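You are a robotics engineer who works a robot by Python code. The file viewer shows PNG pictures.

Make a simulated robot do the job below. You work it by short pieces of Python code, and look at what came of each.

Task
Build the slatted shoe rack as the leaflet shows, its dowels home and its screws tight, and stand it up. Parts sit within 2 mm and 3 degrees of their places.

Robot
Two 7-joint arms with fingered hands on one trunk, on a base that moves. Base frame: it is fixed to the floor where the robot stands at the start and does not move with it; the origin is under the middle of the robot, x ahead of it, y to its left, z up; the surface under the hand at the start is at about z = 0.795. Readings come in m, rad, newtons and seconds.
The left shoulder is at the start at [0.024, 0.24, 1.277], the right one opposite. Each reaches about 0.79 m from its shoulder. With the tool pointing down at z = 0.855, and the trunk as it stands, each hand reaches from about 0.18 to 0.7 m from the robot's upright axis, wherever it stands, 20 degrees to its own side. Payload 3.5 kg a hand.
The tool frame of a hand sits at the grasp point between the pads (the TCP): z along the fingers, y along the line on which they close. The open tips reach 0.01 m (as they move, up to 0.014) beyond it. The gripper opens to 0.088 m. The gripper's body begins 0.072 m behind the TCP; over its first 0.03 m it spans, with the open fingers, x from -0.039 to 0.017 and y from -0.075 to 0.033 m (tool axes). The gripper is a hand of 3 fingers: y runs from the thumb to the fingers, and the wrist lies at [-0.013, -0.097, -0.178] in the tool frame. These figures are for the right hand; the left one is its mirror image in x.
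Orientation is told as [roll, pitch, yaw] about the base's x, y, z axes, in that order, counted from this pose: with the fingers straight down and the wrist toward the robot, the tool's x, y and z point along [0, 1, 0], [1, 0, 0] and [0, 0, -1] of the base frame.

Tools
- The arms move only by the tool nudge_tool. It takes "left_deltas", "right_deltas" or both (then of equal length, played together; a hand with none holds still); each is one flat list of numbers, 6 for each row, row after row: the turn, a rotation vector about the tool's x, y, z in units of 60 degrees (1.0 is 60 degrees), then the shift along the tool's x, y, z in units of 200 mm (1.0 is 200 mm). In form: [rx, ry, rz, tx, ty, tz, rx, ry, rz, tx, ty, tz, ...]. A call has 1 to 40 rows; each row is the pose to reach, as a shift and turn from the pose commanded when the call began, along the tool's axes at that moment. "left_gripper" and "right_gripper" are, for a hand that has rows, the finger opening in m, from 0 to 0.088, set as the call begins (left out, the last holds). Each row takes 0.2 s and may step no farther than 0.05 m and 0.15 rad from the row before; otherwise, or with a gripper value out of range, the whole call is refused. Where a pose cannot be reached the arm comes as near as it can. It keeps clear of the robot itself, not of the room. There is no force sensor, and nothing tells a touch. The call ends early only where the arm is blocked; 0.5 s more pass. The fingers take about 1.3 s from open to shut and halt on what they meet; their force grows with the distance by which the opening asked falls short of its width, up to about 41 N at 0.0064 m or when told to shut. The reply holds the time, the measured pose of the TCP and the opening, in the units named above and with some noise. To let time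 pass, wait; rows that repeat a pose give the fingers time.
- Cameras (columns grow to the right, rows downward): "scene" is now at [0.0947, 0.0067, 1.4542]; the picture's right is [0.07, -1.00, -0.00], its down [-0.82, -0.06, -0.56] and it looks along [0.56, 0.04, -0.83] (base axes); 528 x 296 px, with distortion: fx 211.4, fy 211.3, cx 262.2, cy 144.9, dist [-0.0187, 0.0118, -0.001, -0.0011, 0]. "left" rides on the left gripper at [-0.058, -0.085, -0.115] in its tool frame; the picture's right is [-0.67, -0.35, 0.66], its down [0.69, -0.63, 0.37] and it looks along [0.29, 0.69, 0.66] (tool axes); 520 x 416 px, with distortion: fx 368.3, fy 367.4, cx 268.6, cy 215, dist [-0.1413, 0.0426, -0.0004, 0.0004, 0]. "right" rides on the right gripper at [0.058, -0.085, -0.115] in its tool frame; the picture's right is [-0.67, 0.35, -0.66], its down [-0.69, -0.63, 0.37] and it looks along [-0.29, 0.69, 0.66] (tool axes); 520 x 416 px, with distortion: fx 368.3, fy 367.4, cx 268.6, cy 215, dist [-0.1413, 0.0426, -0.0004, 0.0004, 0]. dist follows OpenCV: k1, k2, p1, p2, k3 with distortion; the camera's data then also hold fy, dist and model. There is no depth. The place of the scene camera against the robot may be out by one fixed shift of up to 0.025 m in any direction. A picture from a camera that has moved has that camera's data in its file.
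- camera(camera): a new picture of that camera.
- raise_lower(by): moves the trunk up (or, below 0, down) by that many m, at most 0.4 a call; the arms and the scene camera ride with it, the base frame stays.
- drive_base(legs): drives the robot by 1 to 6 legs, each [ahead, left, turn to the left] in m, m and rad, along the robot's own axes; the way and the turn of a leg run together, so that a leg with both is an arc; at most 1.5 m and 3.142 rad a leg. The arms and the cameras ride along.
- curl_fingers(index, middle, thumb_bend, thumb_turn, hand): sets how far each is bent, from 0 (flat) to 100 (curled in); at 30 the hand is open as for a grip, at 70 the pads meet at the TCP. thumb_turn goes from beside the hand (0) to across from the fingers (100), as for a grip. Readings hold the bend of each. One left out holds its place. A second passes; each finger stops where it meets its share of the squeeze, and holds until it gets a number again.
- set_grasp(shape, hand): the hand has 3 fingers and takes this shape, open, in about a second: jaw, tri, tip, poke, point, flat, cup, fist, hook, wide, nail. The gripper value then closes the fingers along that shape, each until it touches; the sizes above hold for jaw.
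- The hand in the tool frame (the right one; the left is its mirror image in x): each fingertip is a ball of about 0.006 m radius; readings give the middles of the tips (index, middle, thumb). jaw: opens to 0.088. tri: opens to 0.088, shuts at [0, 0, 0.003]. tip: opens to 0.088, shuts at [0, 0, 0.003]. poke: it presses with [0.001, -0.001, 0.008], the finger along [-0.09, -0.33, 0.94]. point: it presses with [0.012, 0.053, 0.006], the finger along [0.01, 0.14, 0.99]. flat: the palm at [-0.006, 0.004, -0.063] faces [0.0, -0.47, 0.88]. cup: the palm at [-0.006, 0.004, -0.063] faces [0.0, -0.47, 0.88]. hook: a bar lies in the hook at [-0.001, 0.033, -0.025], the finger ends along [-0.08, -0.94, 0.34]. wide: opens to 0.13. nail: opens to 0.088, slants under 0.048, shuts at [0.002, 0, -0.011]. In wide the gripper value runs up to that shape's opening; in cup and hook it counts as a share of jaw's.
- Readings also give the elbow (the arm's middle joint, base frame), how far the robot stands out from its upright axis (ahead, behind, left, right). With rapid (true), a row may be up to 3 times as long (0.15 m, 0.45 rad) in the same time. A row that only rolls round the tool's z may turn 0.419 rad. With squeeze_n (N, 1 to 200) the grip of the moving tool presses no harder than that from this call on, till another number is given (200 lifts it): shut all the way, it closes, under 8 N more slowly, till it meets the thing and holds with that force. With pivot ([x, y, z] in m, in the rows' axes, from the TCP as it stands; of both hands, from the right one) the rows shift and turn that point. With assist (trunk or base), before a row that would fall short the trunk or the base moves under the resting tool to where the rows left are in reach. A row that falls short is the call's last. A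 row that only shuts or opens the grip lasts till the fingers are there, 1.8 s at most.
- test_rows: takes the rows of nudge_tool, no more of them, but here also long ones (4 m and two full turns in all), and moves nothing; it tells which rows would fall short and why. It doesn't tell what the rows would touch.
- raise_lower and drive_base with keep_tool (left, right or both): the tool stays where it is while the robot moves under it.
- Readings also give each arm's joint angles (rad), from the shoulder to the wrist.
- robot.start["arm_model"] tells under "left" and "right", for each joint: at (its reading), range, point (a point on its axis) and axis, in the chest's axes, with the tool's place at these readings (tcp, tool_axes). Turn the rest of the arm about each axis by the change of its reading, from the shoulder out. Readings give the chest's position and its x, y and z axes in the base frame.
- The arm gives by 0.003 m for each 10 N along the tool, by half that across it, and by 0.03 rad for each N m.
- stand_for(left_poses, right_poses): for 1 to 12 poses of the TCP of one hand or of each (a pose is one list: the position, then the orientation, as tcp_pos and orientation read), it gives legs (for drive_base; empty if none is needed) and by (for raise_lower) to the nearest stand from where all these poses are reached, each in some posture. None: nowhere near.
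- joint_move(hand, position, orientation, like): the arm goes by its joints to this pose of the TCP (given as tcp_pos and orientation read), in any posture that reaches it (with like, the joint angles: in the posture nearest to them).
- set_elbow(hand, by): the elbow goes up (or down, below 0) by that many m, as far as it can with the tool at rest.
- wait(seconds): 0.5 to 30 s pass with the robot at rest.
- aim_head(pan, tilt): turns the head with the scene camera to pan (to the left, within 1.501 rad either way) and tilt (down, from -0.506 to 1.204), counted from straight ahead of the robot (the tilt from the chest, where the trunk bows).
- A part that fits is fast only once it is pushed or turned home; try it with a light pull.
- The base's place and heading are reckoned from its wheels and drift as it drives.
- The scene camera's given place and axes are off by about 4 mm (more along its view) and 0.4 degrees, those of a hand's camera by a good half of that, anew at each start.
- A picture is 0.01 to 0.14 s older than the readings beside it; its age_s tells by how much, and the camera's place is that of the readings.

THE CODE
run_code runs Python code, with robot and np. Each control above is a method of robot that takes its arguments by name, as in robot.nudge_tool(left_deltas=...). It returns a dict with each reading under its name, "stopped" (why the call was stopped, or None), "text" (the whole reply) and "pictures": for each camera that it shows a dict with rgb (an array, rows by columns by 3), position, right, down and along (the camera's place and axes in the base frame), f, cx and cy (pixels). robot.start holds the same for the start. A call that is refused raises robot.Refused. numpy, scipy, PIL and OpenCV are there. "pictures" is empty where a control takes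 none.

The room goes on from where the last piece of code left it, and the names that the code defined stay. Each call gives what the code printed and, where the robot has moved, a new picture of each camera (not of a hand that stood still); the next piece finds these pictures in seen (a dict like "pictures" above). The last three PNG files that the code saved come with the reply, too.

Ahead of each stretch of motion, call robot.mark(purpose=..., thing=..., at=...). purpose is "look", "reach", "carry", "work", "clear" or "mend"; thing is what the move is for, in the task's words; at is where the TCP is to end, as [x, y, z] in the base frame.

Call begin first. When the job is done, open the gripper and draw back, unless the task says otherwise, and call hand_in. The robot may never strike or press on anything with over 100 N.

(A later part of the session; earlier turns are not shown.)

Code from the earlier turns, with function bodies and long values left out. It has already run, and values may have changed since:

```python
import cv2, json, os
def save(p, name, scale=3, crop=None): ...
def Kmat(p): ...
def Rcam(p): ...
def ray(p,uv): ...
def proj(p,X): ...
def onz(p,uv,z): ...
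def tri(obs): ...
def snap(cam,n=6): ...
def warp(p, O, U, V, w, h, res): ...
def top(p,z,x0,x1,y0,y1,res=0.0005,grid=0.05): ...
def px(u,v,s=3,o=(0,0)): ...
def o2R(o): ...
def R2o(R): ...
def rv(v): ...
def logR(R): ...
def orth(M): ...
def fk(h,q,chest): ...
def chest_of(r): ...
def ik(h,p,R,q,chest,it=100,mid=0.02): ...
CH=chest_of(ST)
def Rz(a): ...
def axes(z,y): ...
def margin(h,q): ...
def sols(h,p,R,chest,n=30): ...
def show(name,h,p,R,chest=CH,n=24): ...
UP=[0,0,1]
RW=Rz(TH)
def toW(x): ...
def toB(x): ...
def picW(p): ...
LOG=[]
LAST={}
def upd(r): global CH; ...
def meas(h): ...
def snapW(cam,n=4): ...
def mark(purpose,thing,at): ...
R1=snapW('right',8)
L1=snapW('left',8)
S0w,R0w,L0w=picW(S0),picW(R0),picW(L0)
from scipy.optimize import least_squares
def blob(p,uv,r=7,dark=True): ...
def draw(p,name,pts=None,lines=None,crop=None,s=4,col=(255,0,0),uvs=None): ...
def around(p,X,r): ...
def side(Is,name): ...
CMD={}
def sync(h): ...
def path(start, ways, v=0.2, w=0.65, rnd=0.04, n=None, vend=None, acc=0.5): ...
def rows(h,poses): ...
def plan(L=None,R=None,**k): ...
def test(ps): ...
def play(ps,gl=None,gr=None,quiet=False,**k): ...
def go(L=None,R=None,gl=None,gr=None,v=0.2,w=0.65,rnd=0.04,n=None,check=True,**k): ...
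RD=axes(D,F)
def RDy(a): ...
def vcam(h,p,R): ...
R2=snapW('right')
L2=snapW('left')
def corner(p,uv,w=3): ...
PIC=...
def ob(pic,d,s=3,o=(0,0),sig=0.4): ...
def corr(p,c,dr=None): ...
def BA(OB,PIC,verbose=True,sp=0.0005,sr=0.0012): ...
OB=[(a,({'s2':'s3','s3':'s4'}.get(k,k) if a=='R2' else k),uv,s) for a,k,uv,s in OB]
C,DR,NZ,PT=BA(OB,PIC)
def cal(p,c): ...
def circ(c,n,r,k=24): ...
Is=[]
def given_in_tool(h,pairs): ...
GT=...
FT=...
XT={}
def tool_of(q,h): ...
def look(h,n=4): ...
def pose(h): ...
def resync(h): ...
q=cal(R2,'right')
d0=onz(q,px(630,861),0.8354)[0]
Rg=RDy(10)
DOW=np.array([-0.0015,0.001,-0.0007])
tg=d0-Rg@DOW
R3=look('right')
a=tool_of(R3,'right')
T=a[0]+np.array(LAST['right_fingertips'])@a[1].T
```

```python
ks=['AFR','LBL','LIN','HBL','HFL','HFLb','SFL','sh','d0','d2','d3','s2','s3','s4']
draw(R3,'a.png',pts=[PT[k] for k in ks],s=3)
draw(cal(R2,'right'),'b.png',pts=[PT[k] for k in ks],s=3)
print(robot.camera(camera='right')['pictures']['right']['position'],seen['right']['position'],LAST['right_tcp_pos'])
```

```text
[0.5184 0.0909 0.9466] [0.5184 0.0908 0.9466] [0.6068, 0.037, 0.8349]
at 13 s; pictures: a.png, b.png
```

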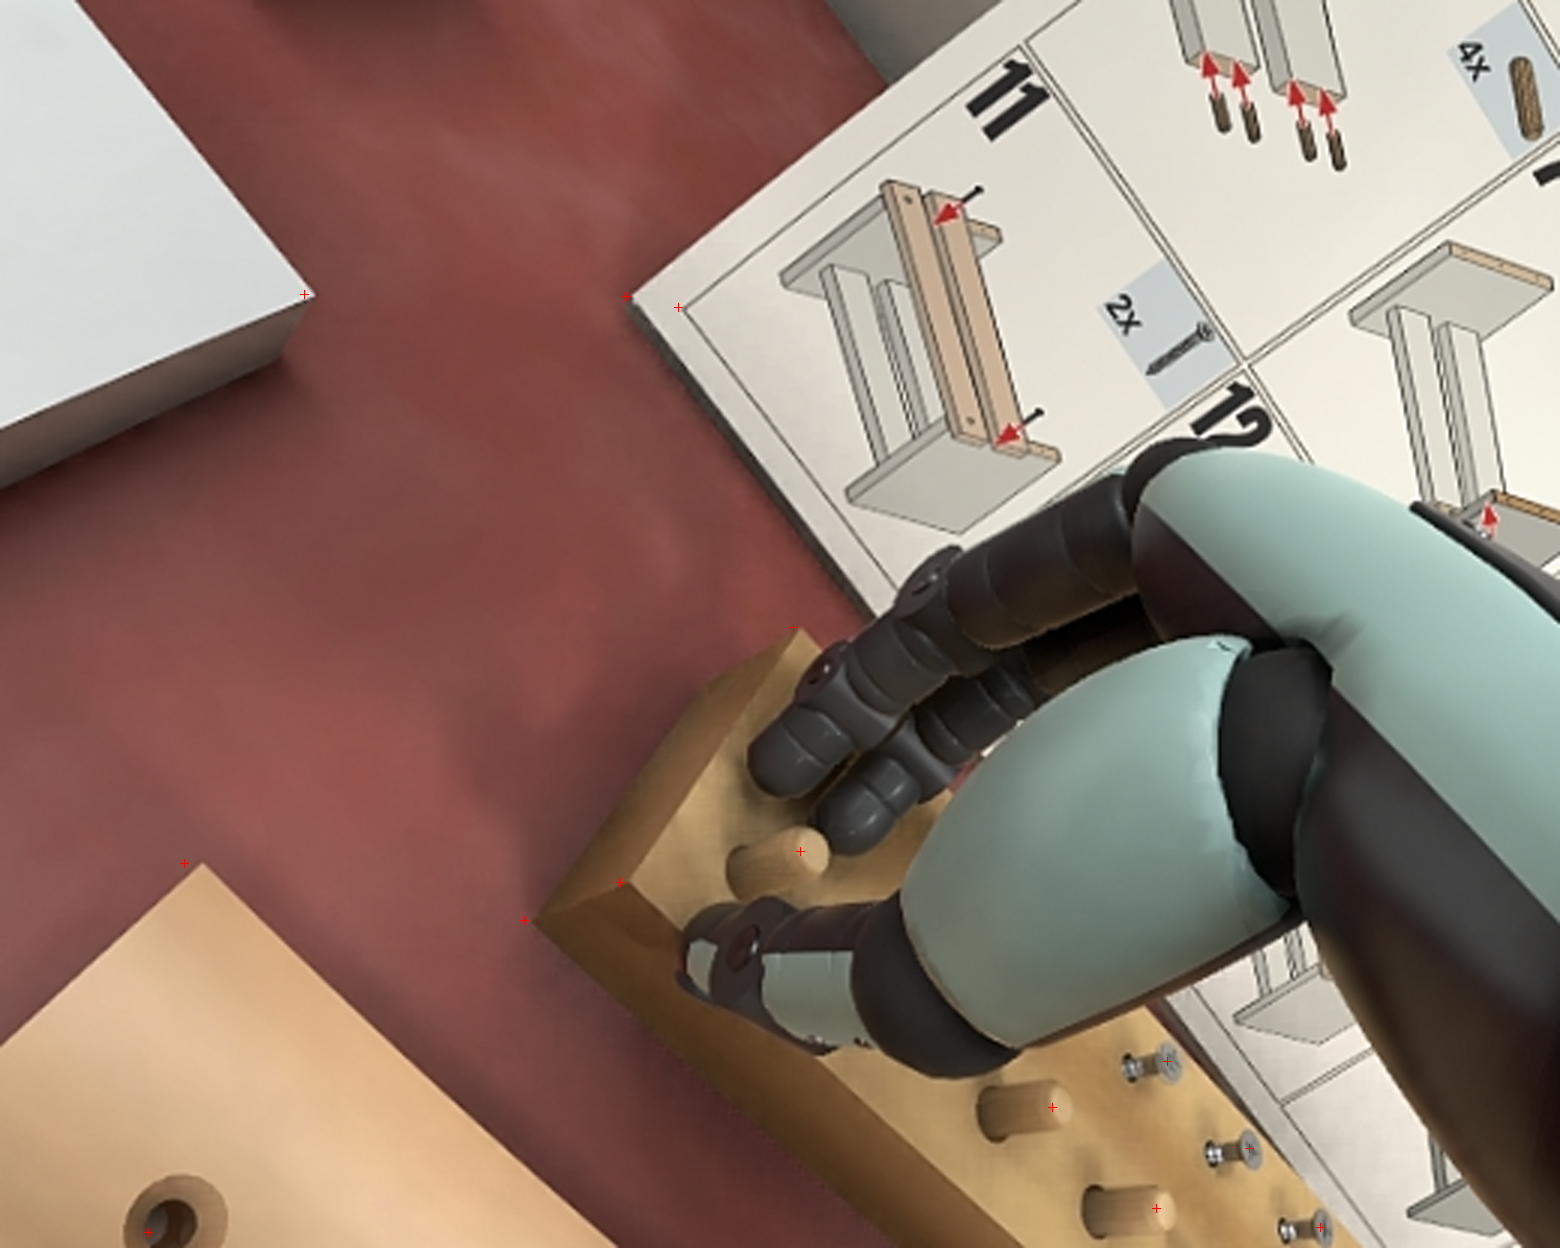

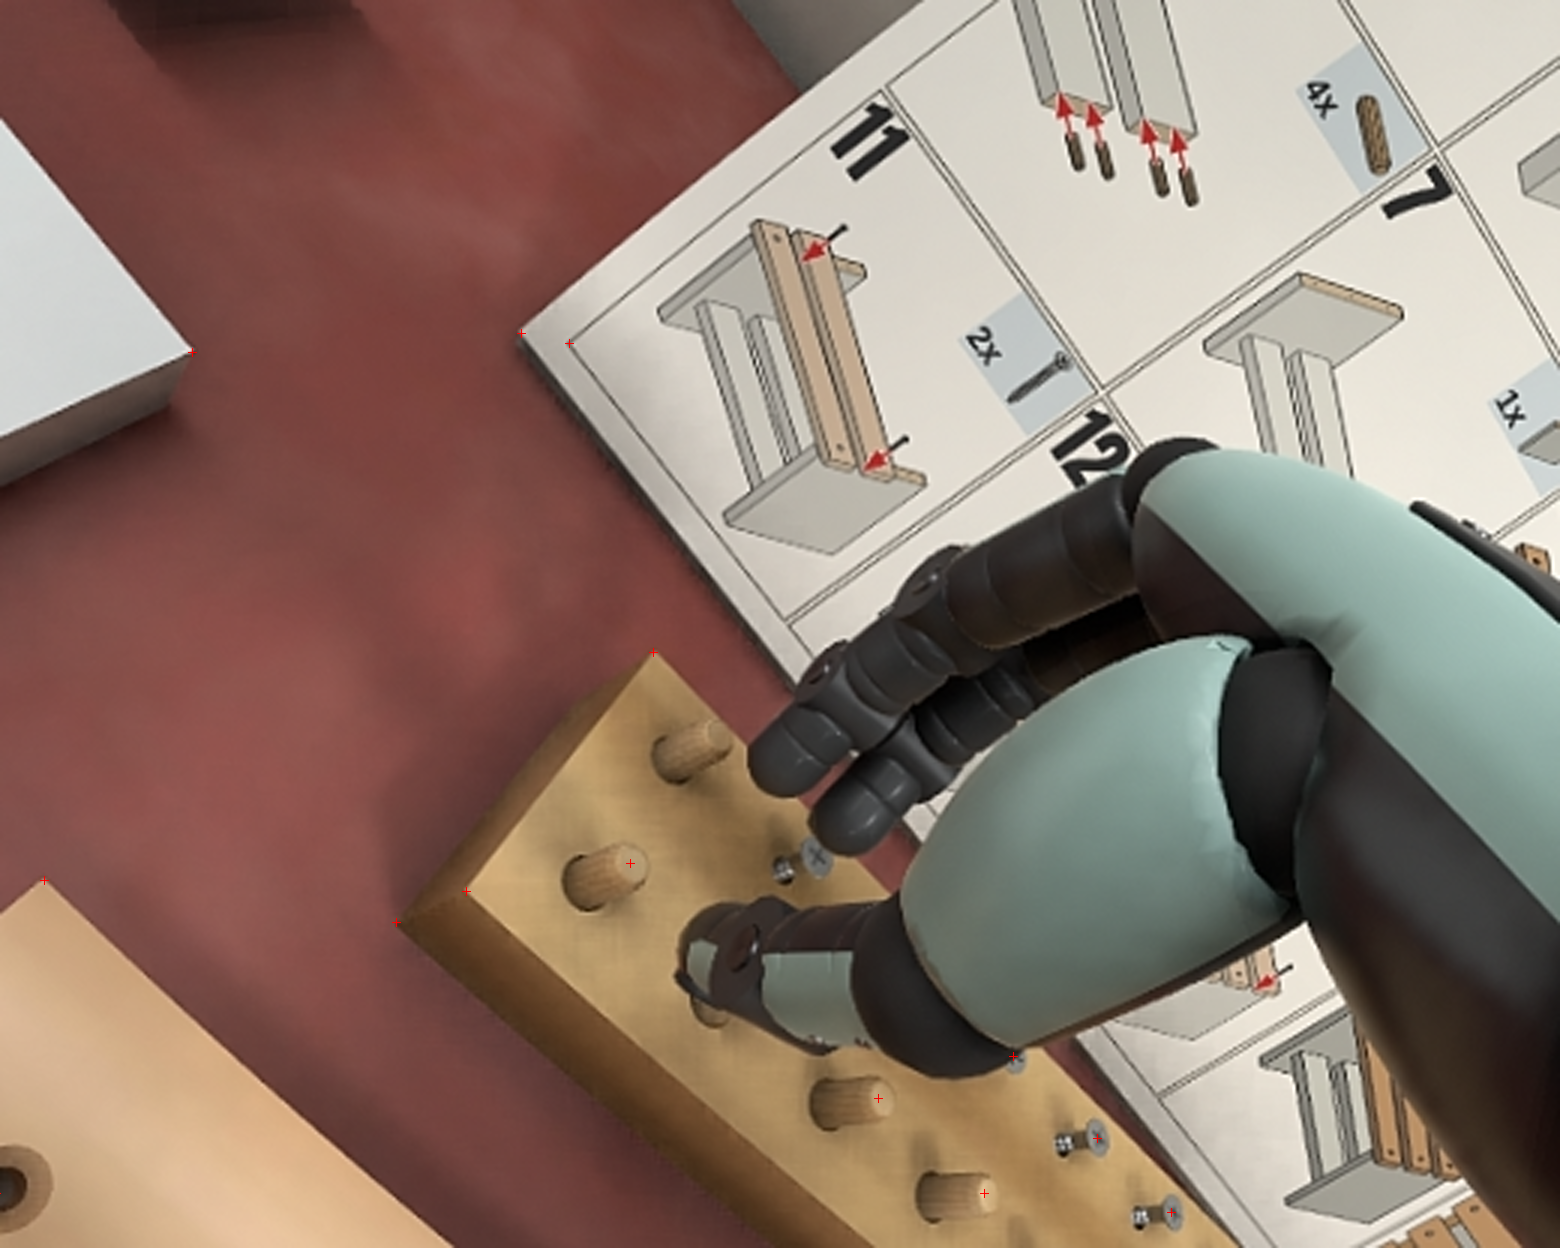

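```python
R3raw=snapW('right'); PIC['R3']=(R3raw,'right',1)
ob('R3',dict(AFR=(316,295),LBL=(632,297),LIN=(685,309),HBL=(799,627),HFL=(628,881),HFLb=(534,919),SFL=(203,862),sh=(175,1220),d0=(811,852),d2=(1058,1105),d3=(1160,1210),s2=(1169,1063),s3=(1250,1150),s4=(1320,1226)))
C2,DR2,NZ2,PT2=BA(OB,PIC,sp=0.001,sr=0.002)
for k in ['d0','d1','d2','HFL','AFR','hA0','hA3','sh','SFL','HFLb']: print(k,PT2[k])
print(cv2.absdiff(R3raw['rgb'],R3['rgb']).mean())
for r in LOG[-2:]:
    p,R,_,_=fk('right',r['right_joint angles'],CH); print(p,logR(R@RDy(10).T),toW(r['right_tcp_pos']),logR(RW.T@o2R(r['right_orientation'])@RDy(10).T))
```

```text
rms 0.7025804852585764 drift [0.0011 0.0012 0.0014]
left [-0.  -1.5  1.   0.4  3.8 -4.8] [1.1 1.2 1.2 2.4 2.4 2.6]
right [-1.6 -0.2 -1.7  3.3  0.2  3.1] [1.3 1.2 1.3 2.7 2.3 2.5]
scene [20.5  7.5 12.5 -6.4  0.6  0.1] [3.5 3.5 2.9 4.3 4.4 3.2]
L0 [-0.1 -0.2  0.1 -0.5  0.5 -1.6]
R0 [-0.1 -0.1  0.2  0.4 -0.5  2.4]
S0 [ 0.   0.4 -0.2 -1.2  0.2  0.1]
L1 [-0.2 -0.6 -0.1  1.5  0.2  0.1]
R1 [ 0.2 -0.4 -0.6  1.5 -0.6 -0.1]
S1 [ 0.  -0.3  0.2  0.5 -0.2 -0.1]
L2 [ 0.3  0.2  0.5 -0.8  0.7 -0.2]
R2 [ 0.3  0.4  0.3 -0.2 -0.1  1.5]
R3 [-1.2  0.  -0.6 -0.3  1.4 -2.6]
d0 [0.5935 0.1284 0.8354]
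d1 [0.5972 0.0984 0.8347]
d2 [0.6002 0.0691 0.8354]
HFL [0.5772 0.1412 0.821 ]
AFR [0.606  0.2372 0.8109]
hA0 [0.4788 0.3901 0.8119]
hA3 [0.4835 0.2663 0.8115]
sh [0.5093 0.1552 0.8366]
SFL [0.5318 0.1775 0.835 ]
HFLb [0.5776 0.1412 0.7934]
3.0497888929980275
[0.5957 0.122  0.8639] [-0.0023  0.0024 -0.0029] [0.5972 0.1217 0.8627] [-0.0015  0.0028 -0.0058]
[0.5914 0.1327 0.8356] [ 0.0049 -0.0051  0.0063] [0.5932 0.133  0.8349] [ 0.0046 -0.0032  0.0052]
at 13 s; pictures: none, as the robot has not moved
```

```python
q=corr(R3raw,C2['right']+NZ2['R3']); a=tool_of(q,'right'); print(a[0],a[1].T@(PT2['d0']-a[0]), logR(a[1]@Rg.T))
```

```text
[0.5915 0.1307 0.8339] [-0.0026  0.0015 -0.0015] [ 0.0016 -0.0046  0.0066]
at 13 s; pictures: none, as the robot has not moved
```

```python
r=play({'right':[CMD['right']]},gr=0.0,squeeze_n=30); print(r['right_fingertips'],r['right_bend'])
R4=look('right'); a=tool_of(R4,'right'); print(a[0])
T=a[0]+np.array(LAST['right_fingertips'])@a[1].T
draw(R4,'a.png',pts=T,lines=[circ(t,t-R4['position'],0.006) for t in T],crop=(180,210,340,370),s=7)
```

```text
right n 1 at [0.5932 0.1331 0.835 ] err mm [1.2 2.3 0.3] rot [ 0.005 -0.003  0.006] grip 0.0 q [ 0.41  0.29 -0.46  1.45  0.53 -1.22  0.73]
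["right joints allow a turn about the tool's z of: [1.047, -1.745]"]
[[0.004, -0.0051, -0.0014], [-0.0104, 0.0015, 0.0011], [-0.0009, 0.0062, -0.0029]] [74.0, 72.0, 77.0, 100.0]
[0.5922 0.1304 0.834 ]
at 15 s; pictures: scene, right, a.png
```

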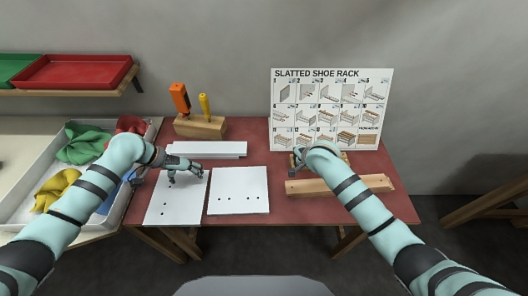

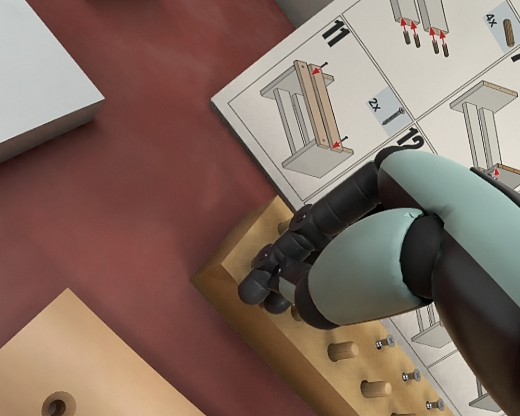

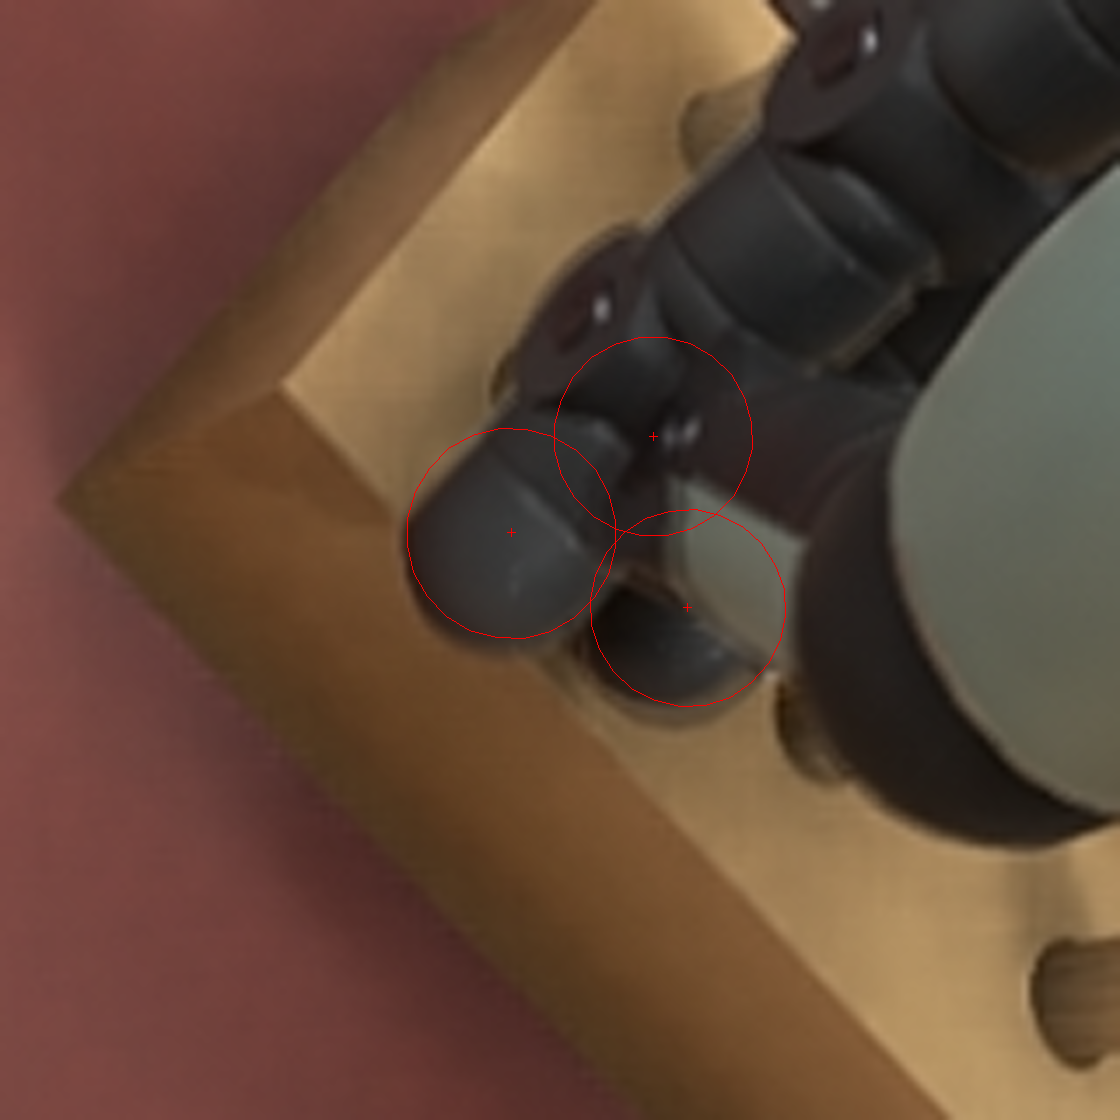

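```python
L4=look('left',8); S4=look('scene',8)
q=corr(snapW('right'),C2['right']+NZ2['R3'])
print(onz(q,px(285,384,7,(180,210)),0.821),PT2['HFL'])
side([draw(L4,None,crop=(120,0,240,80),s=7),draw(L2,None,crop=(120,0,240,80),s=7)],'a.png')
draw(R4,'b.png',crop=(160,160,460,416),s=5)
```

```text
[[0.5909 0.1462 0.821 ]] [0.5772 0.1412 0.821 ]
at 17 s; pictures: a.png, b.png
```

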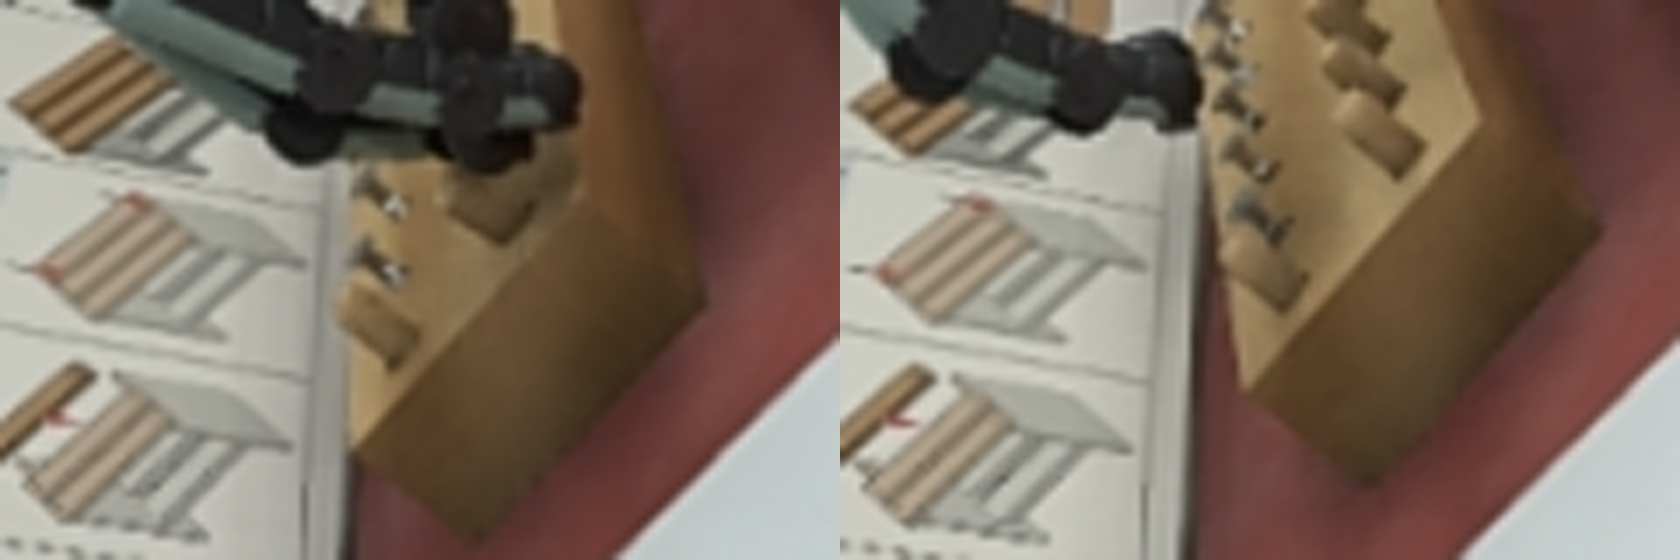

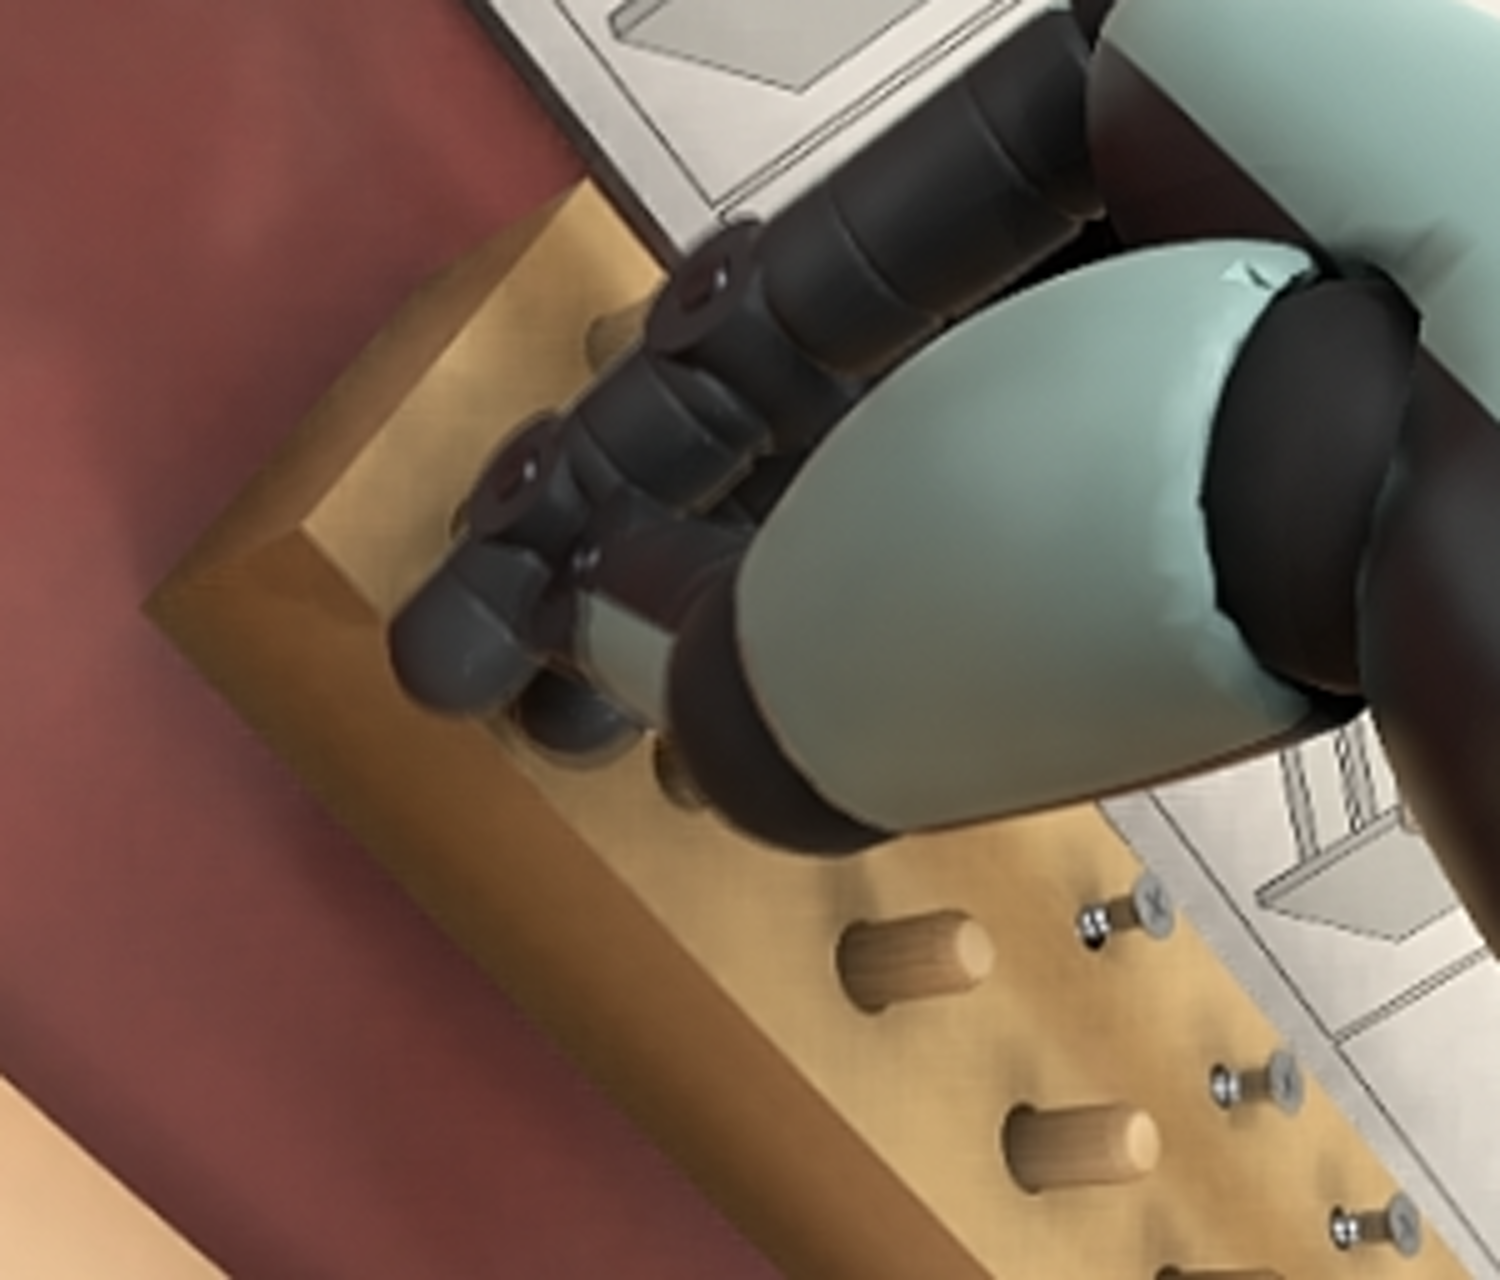

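```python
p0=CMD['right'][0]
mark('mend','dowel',p0+[0.013,0.004,0.028])
go(R=[(p0+[0,0,0.018],Rg),(p0+[0.013,0.004,0.028],Rg)],v=0.08)
r=upd(robot.set_grasp(shape='tip',hand='right')); print(r['right_fingertips'],r['right_grip_width'])
r=play({'right':[CMD['right']]},gr=0.02,squeeze_n=15); print(r['right_fingertips'],r['right_bend'])
R5raw=snapW('right'); R5=cal(R5raw,'right'); a=tool_of(R5,'right'); print(a[0])
T=a[0]+np.array(LAST['right_fingertips'])@a[1].T
draw(R5,'a.png',pts=np.r_[T,[PT[k] for k in['AFR','LBL','LIN','SFL','sh']]],lines=[circ(t,t-R5['position'],0.006) for t in T],s=3)
```

```text
right n 5 at [0.6061 0.1378 0.8622] err mm [ 1.1  3.  -0.5] rot [ 0.005 -0.003  0.006] grip 0.0 q [ 0.46  0.28 -0.43  1.47  0.58 -1.31  0.75]
["right joints allow a turn about the tool's z of: [1.222, -1.745]"]
[[0.0024, 0.044, 0.004], [-0.0067, -0.0039, -0.0391], [-0.0009, -0.0407, 0.0036]] 0.0791
right n 1 at [0.6061 0.1377 0.8621] err mm [ 1.1  2.9 -0.6] rot [ 0.005 -0.003  0.006] grip 0.0189 q [ 0.46  0.28 -0.43  1.47  0.58 -1.31  0.75]
["right joints allow a turn about the tool's z of: [1.222, -1.745]"]
[[0.0002, 0.0144, 0.0046], [-0.0067, -0.0026, -0.0402], [0.0003, -0.0172, 0.0031]] [61.0, 93.0, 61.0, 100.0]
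[0.6051 0.1343 0.8616]
at 21 s; pictures: scene, right, a.png
```

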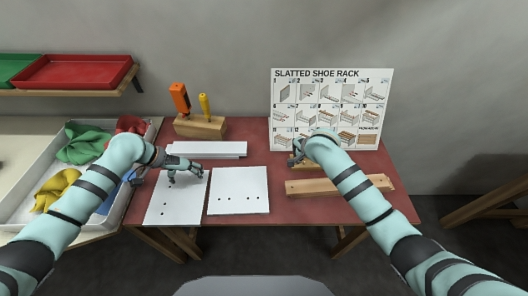

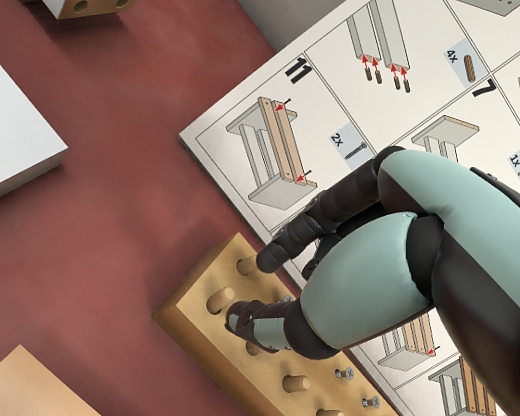

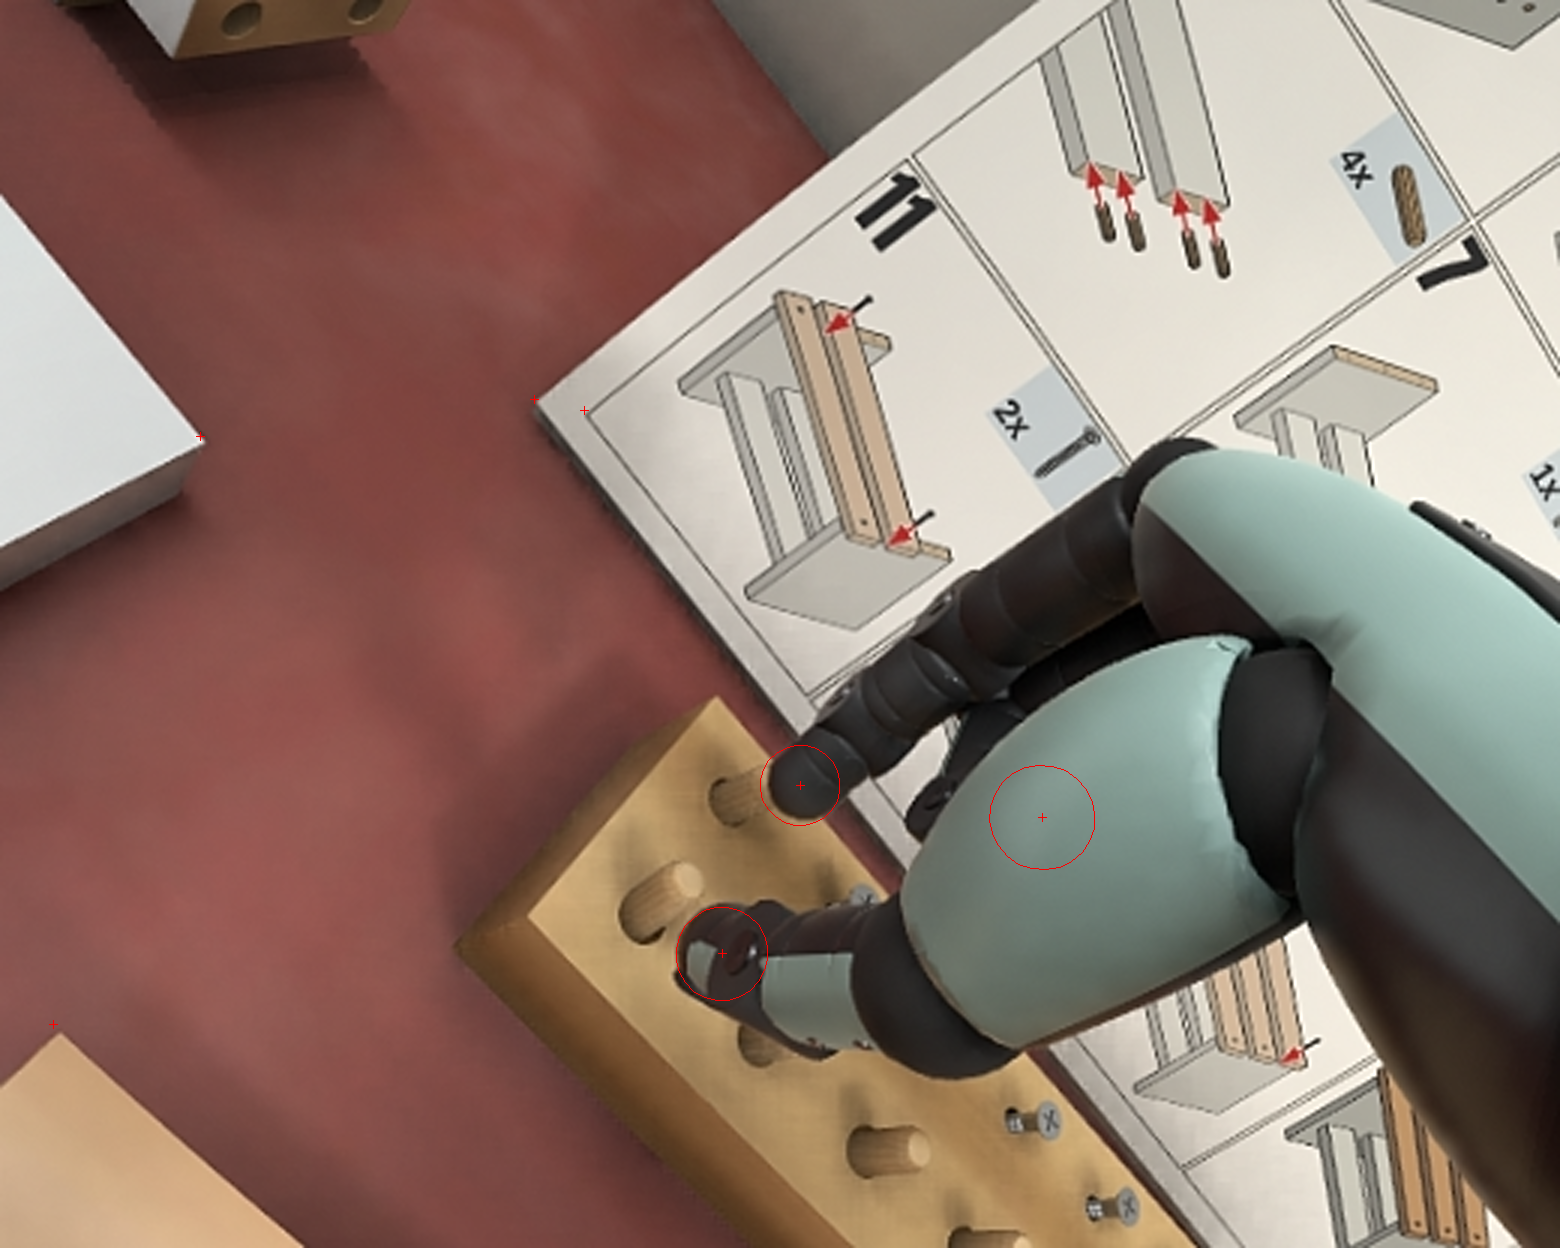

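```python
L5=look('left',12)
C=C2; PT=PT2
for h in GT:
    t,M=GT[h]; t2=t+M@C[h][:3]; M2=M@rv(C[h][3:])
    def f(x):
        q=dict(R2); q.update(position=t2+M2@x,right=M2[:,0],down=M2[:,1],along=M2[:,2])
        return np.r_[((proj(q,[a for a,b in FT[h]])-[b for a,b in FT[h]])/1.0).ravel(),x/0.0012]
    s=least_squares(f,np.zeros(3),x_scale=1e-3); XT[h]=(t2+M2@s.x,M2); print(XT[h][0])
def pnp(p,obs,sp=0.001,sr=0.002,sig=0.4):
    X=np.array([a for a,b in obs]); uv=np.array([b for a,b in obs])
    f=lambda x:np.r_[((proj(corr(p,x),X)-uv)/sig).ravel(),x/([sp]*3+[sr]*3)]
    s=least_squares(f,np.zeros(6),x_scale=1e-3,loss='soft_l1',f_scale=2); print('pnp',(s.x*1e3).round(1),'res',(s.fun[:-6]*sig).round(1)); return corr(p,s.x)
R5=pnp(cal(R5raw,'right'),[(PT[k],px(*a)) for k,a in dict(AFR=(206,441),LBL=(537,402),LIN=(587,414),SFL=(61,1032)).items()])
L5=look('left',12)
side([draw(R5,None,crop=(160,230,280,350),s=8),draw(L5,None,crop=(150,0,230,80),s=12)],'a.png')
```

```text
[-0.0575 -0.0843 -0.1143]
[ 0.0606 -0.087  -0.1127]
pnp [-0.4 -0.7  0.1  0.2  0.1  0.1] res [-0.3  0.1  0.2  0.1  0.1 -0.1  0.  -0.1]
at 21 s; pictures: a.png
```

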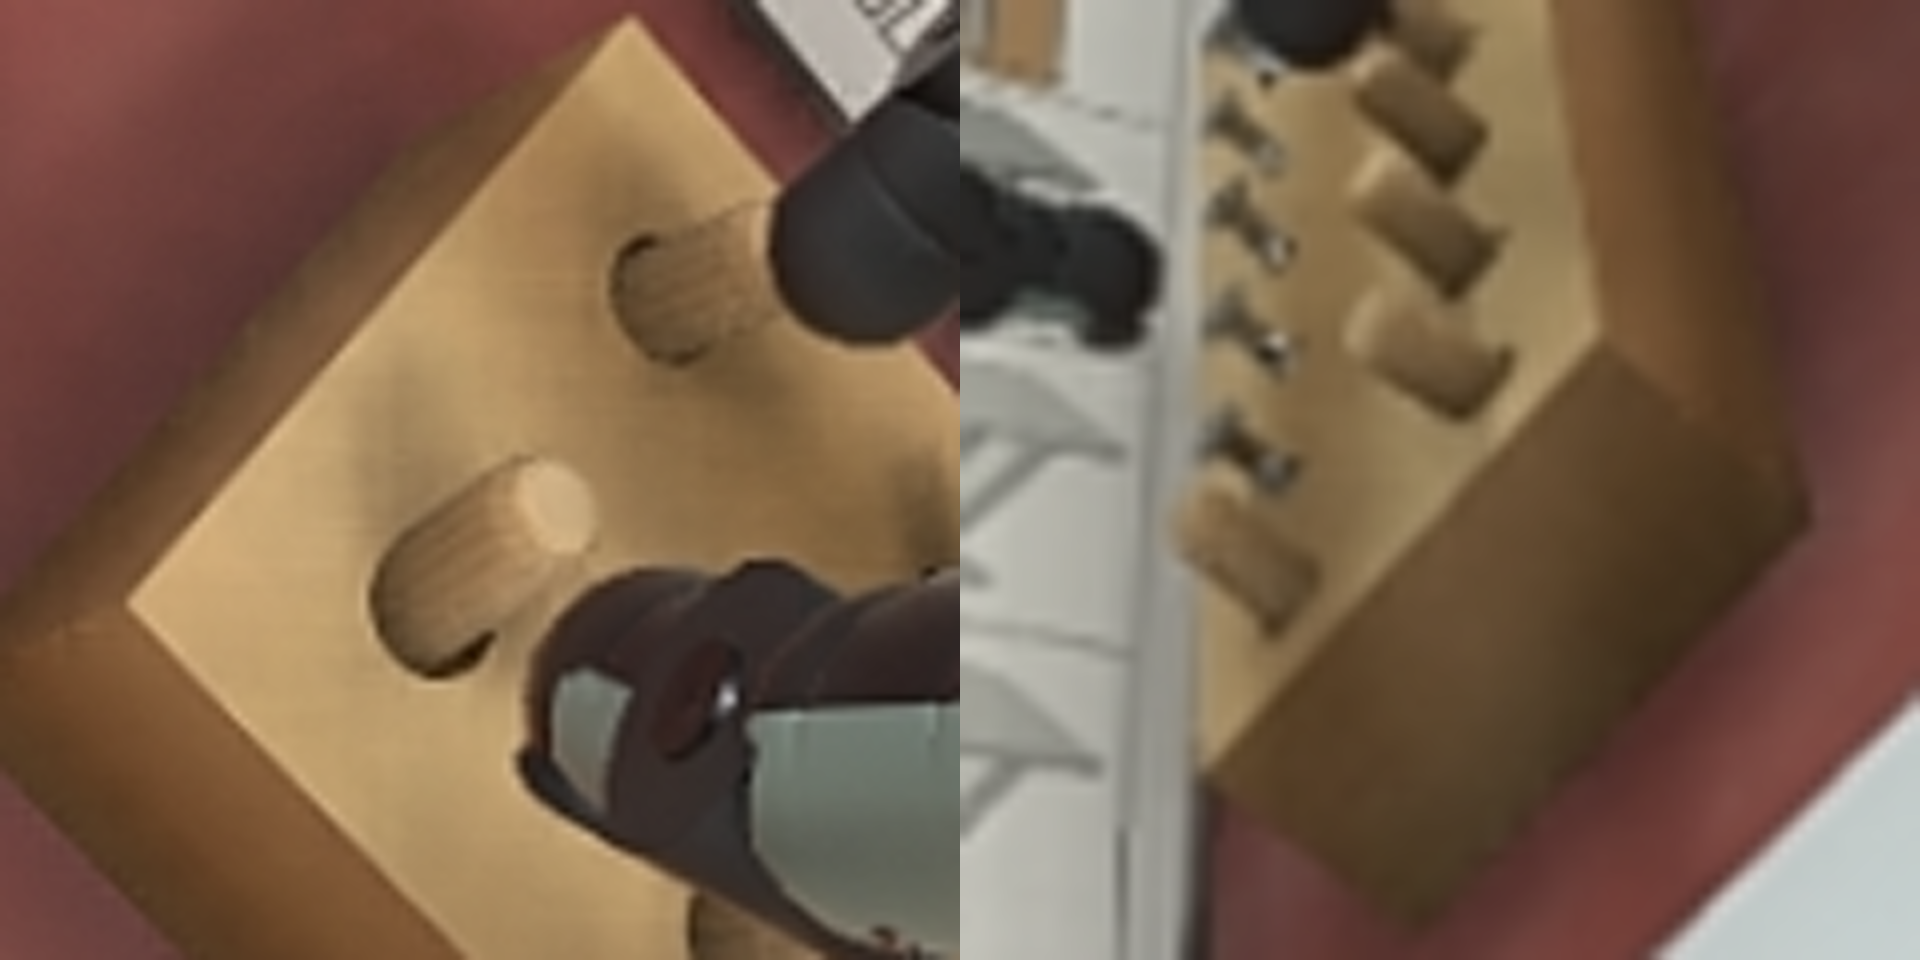

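```python
top0=onz(R5,px(556,507,8,(160,230)),0.8354)[0]; foot=onz(R5,px(440,612,8,(160,230)),0.8215)[0]; print(top0,foot,onz(R5,px(128,603,8,(160,230)),0.8215),onz(R5,px(632,16,8,(160,230)),0.8215))
a=tool_of(R5,'right'); print(a[0],CMD['right'][0])
ax=(top0-foot)/np.linalg.norm(top0-foot); print(ax)
gp=top0-ax*0.0055        # where the ball centres are to meet it
tg=gp-Rg@np.array([0.0003,-0.001,0.004]); d=tg-a[0]; print(tg,d)
p1=CMD['right'][0]+d
mark('reach','dowel',tg)
go(R=[(p1+[0,0,0.012],Rg),(p1,Rg)],v=0.06)
R6=look('right'); a=tool_of(R6,'right'); print(a[0]-tg)
T=a[0]+np.array(LAST['right_fingertips'])@a[1].T
L6=look('left',8)
side([draw(R6,None,pts=np.r_[T,[top0,gp]],lines=[circ(t,t-R6['position'],0.006) for t in T]+[[T[0],T[2]]],crop=(200,230,320,350),s=8),draw(L6,None,crop=(150,0,230,80),s=12)],'a.png')
draw(R6,'b.png',pts=[PT[k] for k in['AFR','LBL','LIN','SFL','sh']],s=3)
```

```text
[0.6085 0.1349 0.8354] [0.6067 0.1319 0.8215] [[0.591  0.1465 0.8215]] [[0.6508 0.1495 0.8215]]
[0.6054 0.1349 0.8616] [0.605  0.1348 0.8627]
[0.1254 0.207  0.9703]
[0.6088 0.1336 0.8341] [ 0.0034 -0.0013 -0.0275]
right n 5 at [0.61   0.1368 0.8346] err mm [ 1.6  3.3 -0.6] rot [ 0.005 -0.003  0.006] grip 0.0186 q [ 0.46  0.27 -0.46  1.37  0.54 -1.2   0.71]
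["right joints allow a turn about the tool's z of: [1.222, -1.571]"]
[0.001  0.0008 0.0018]
at 22 s; pictures: scene, right, a.png, b.png
```

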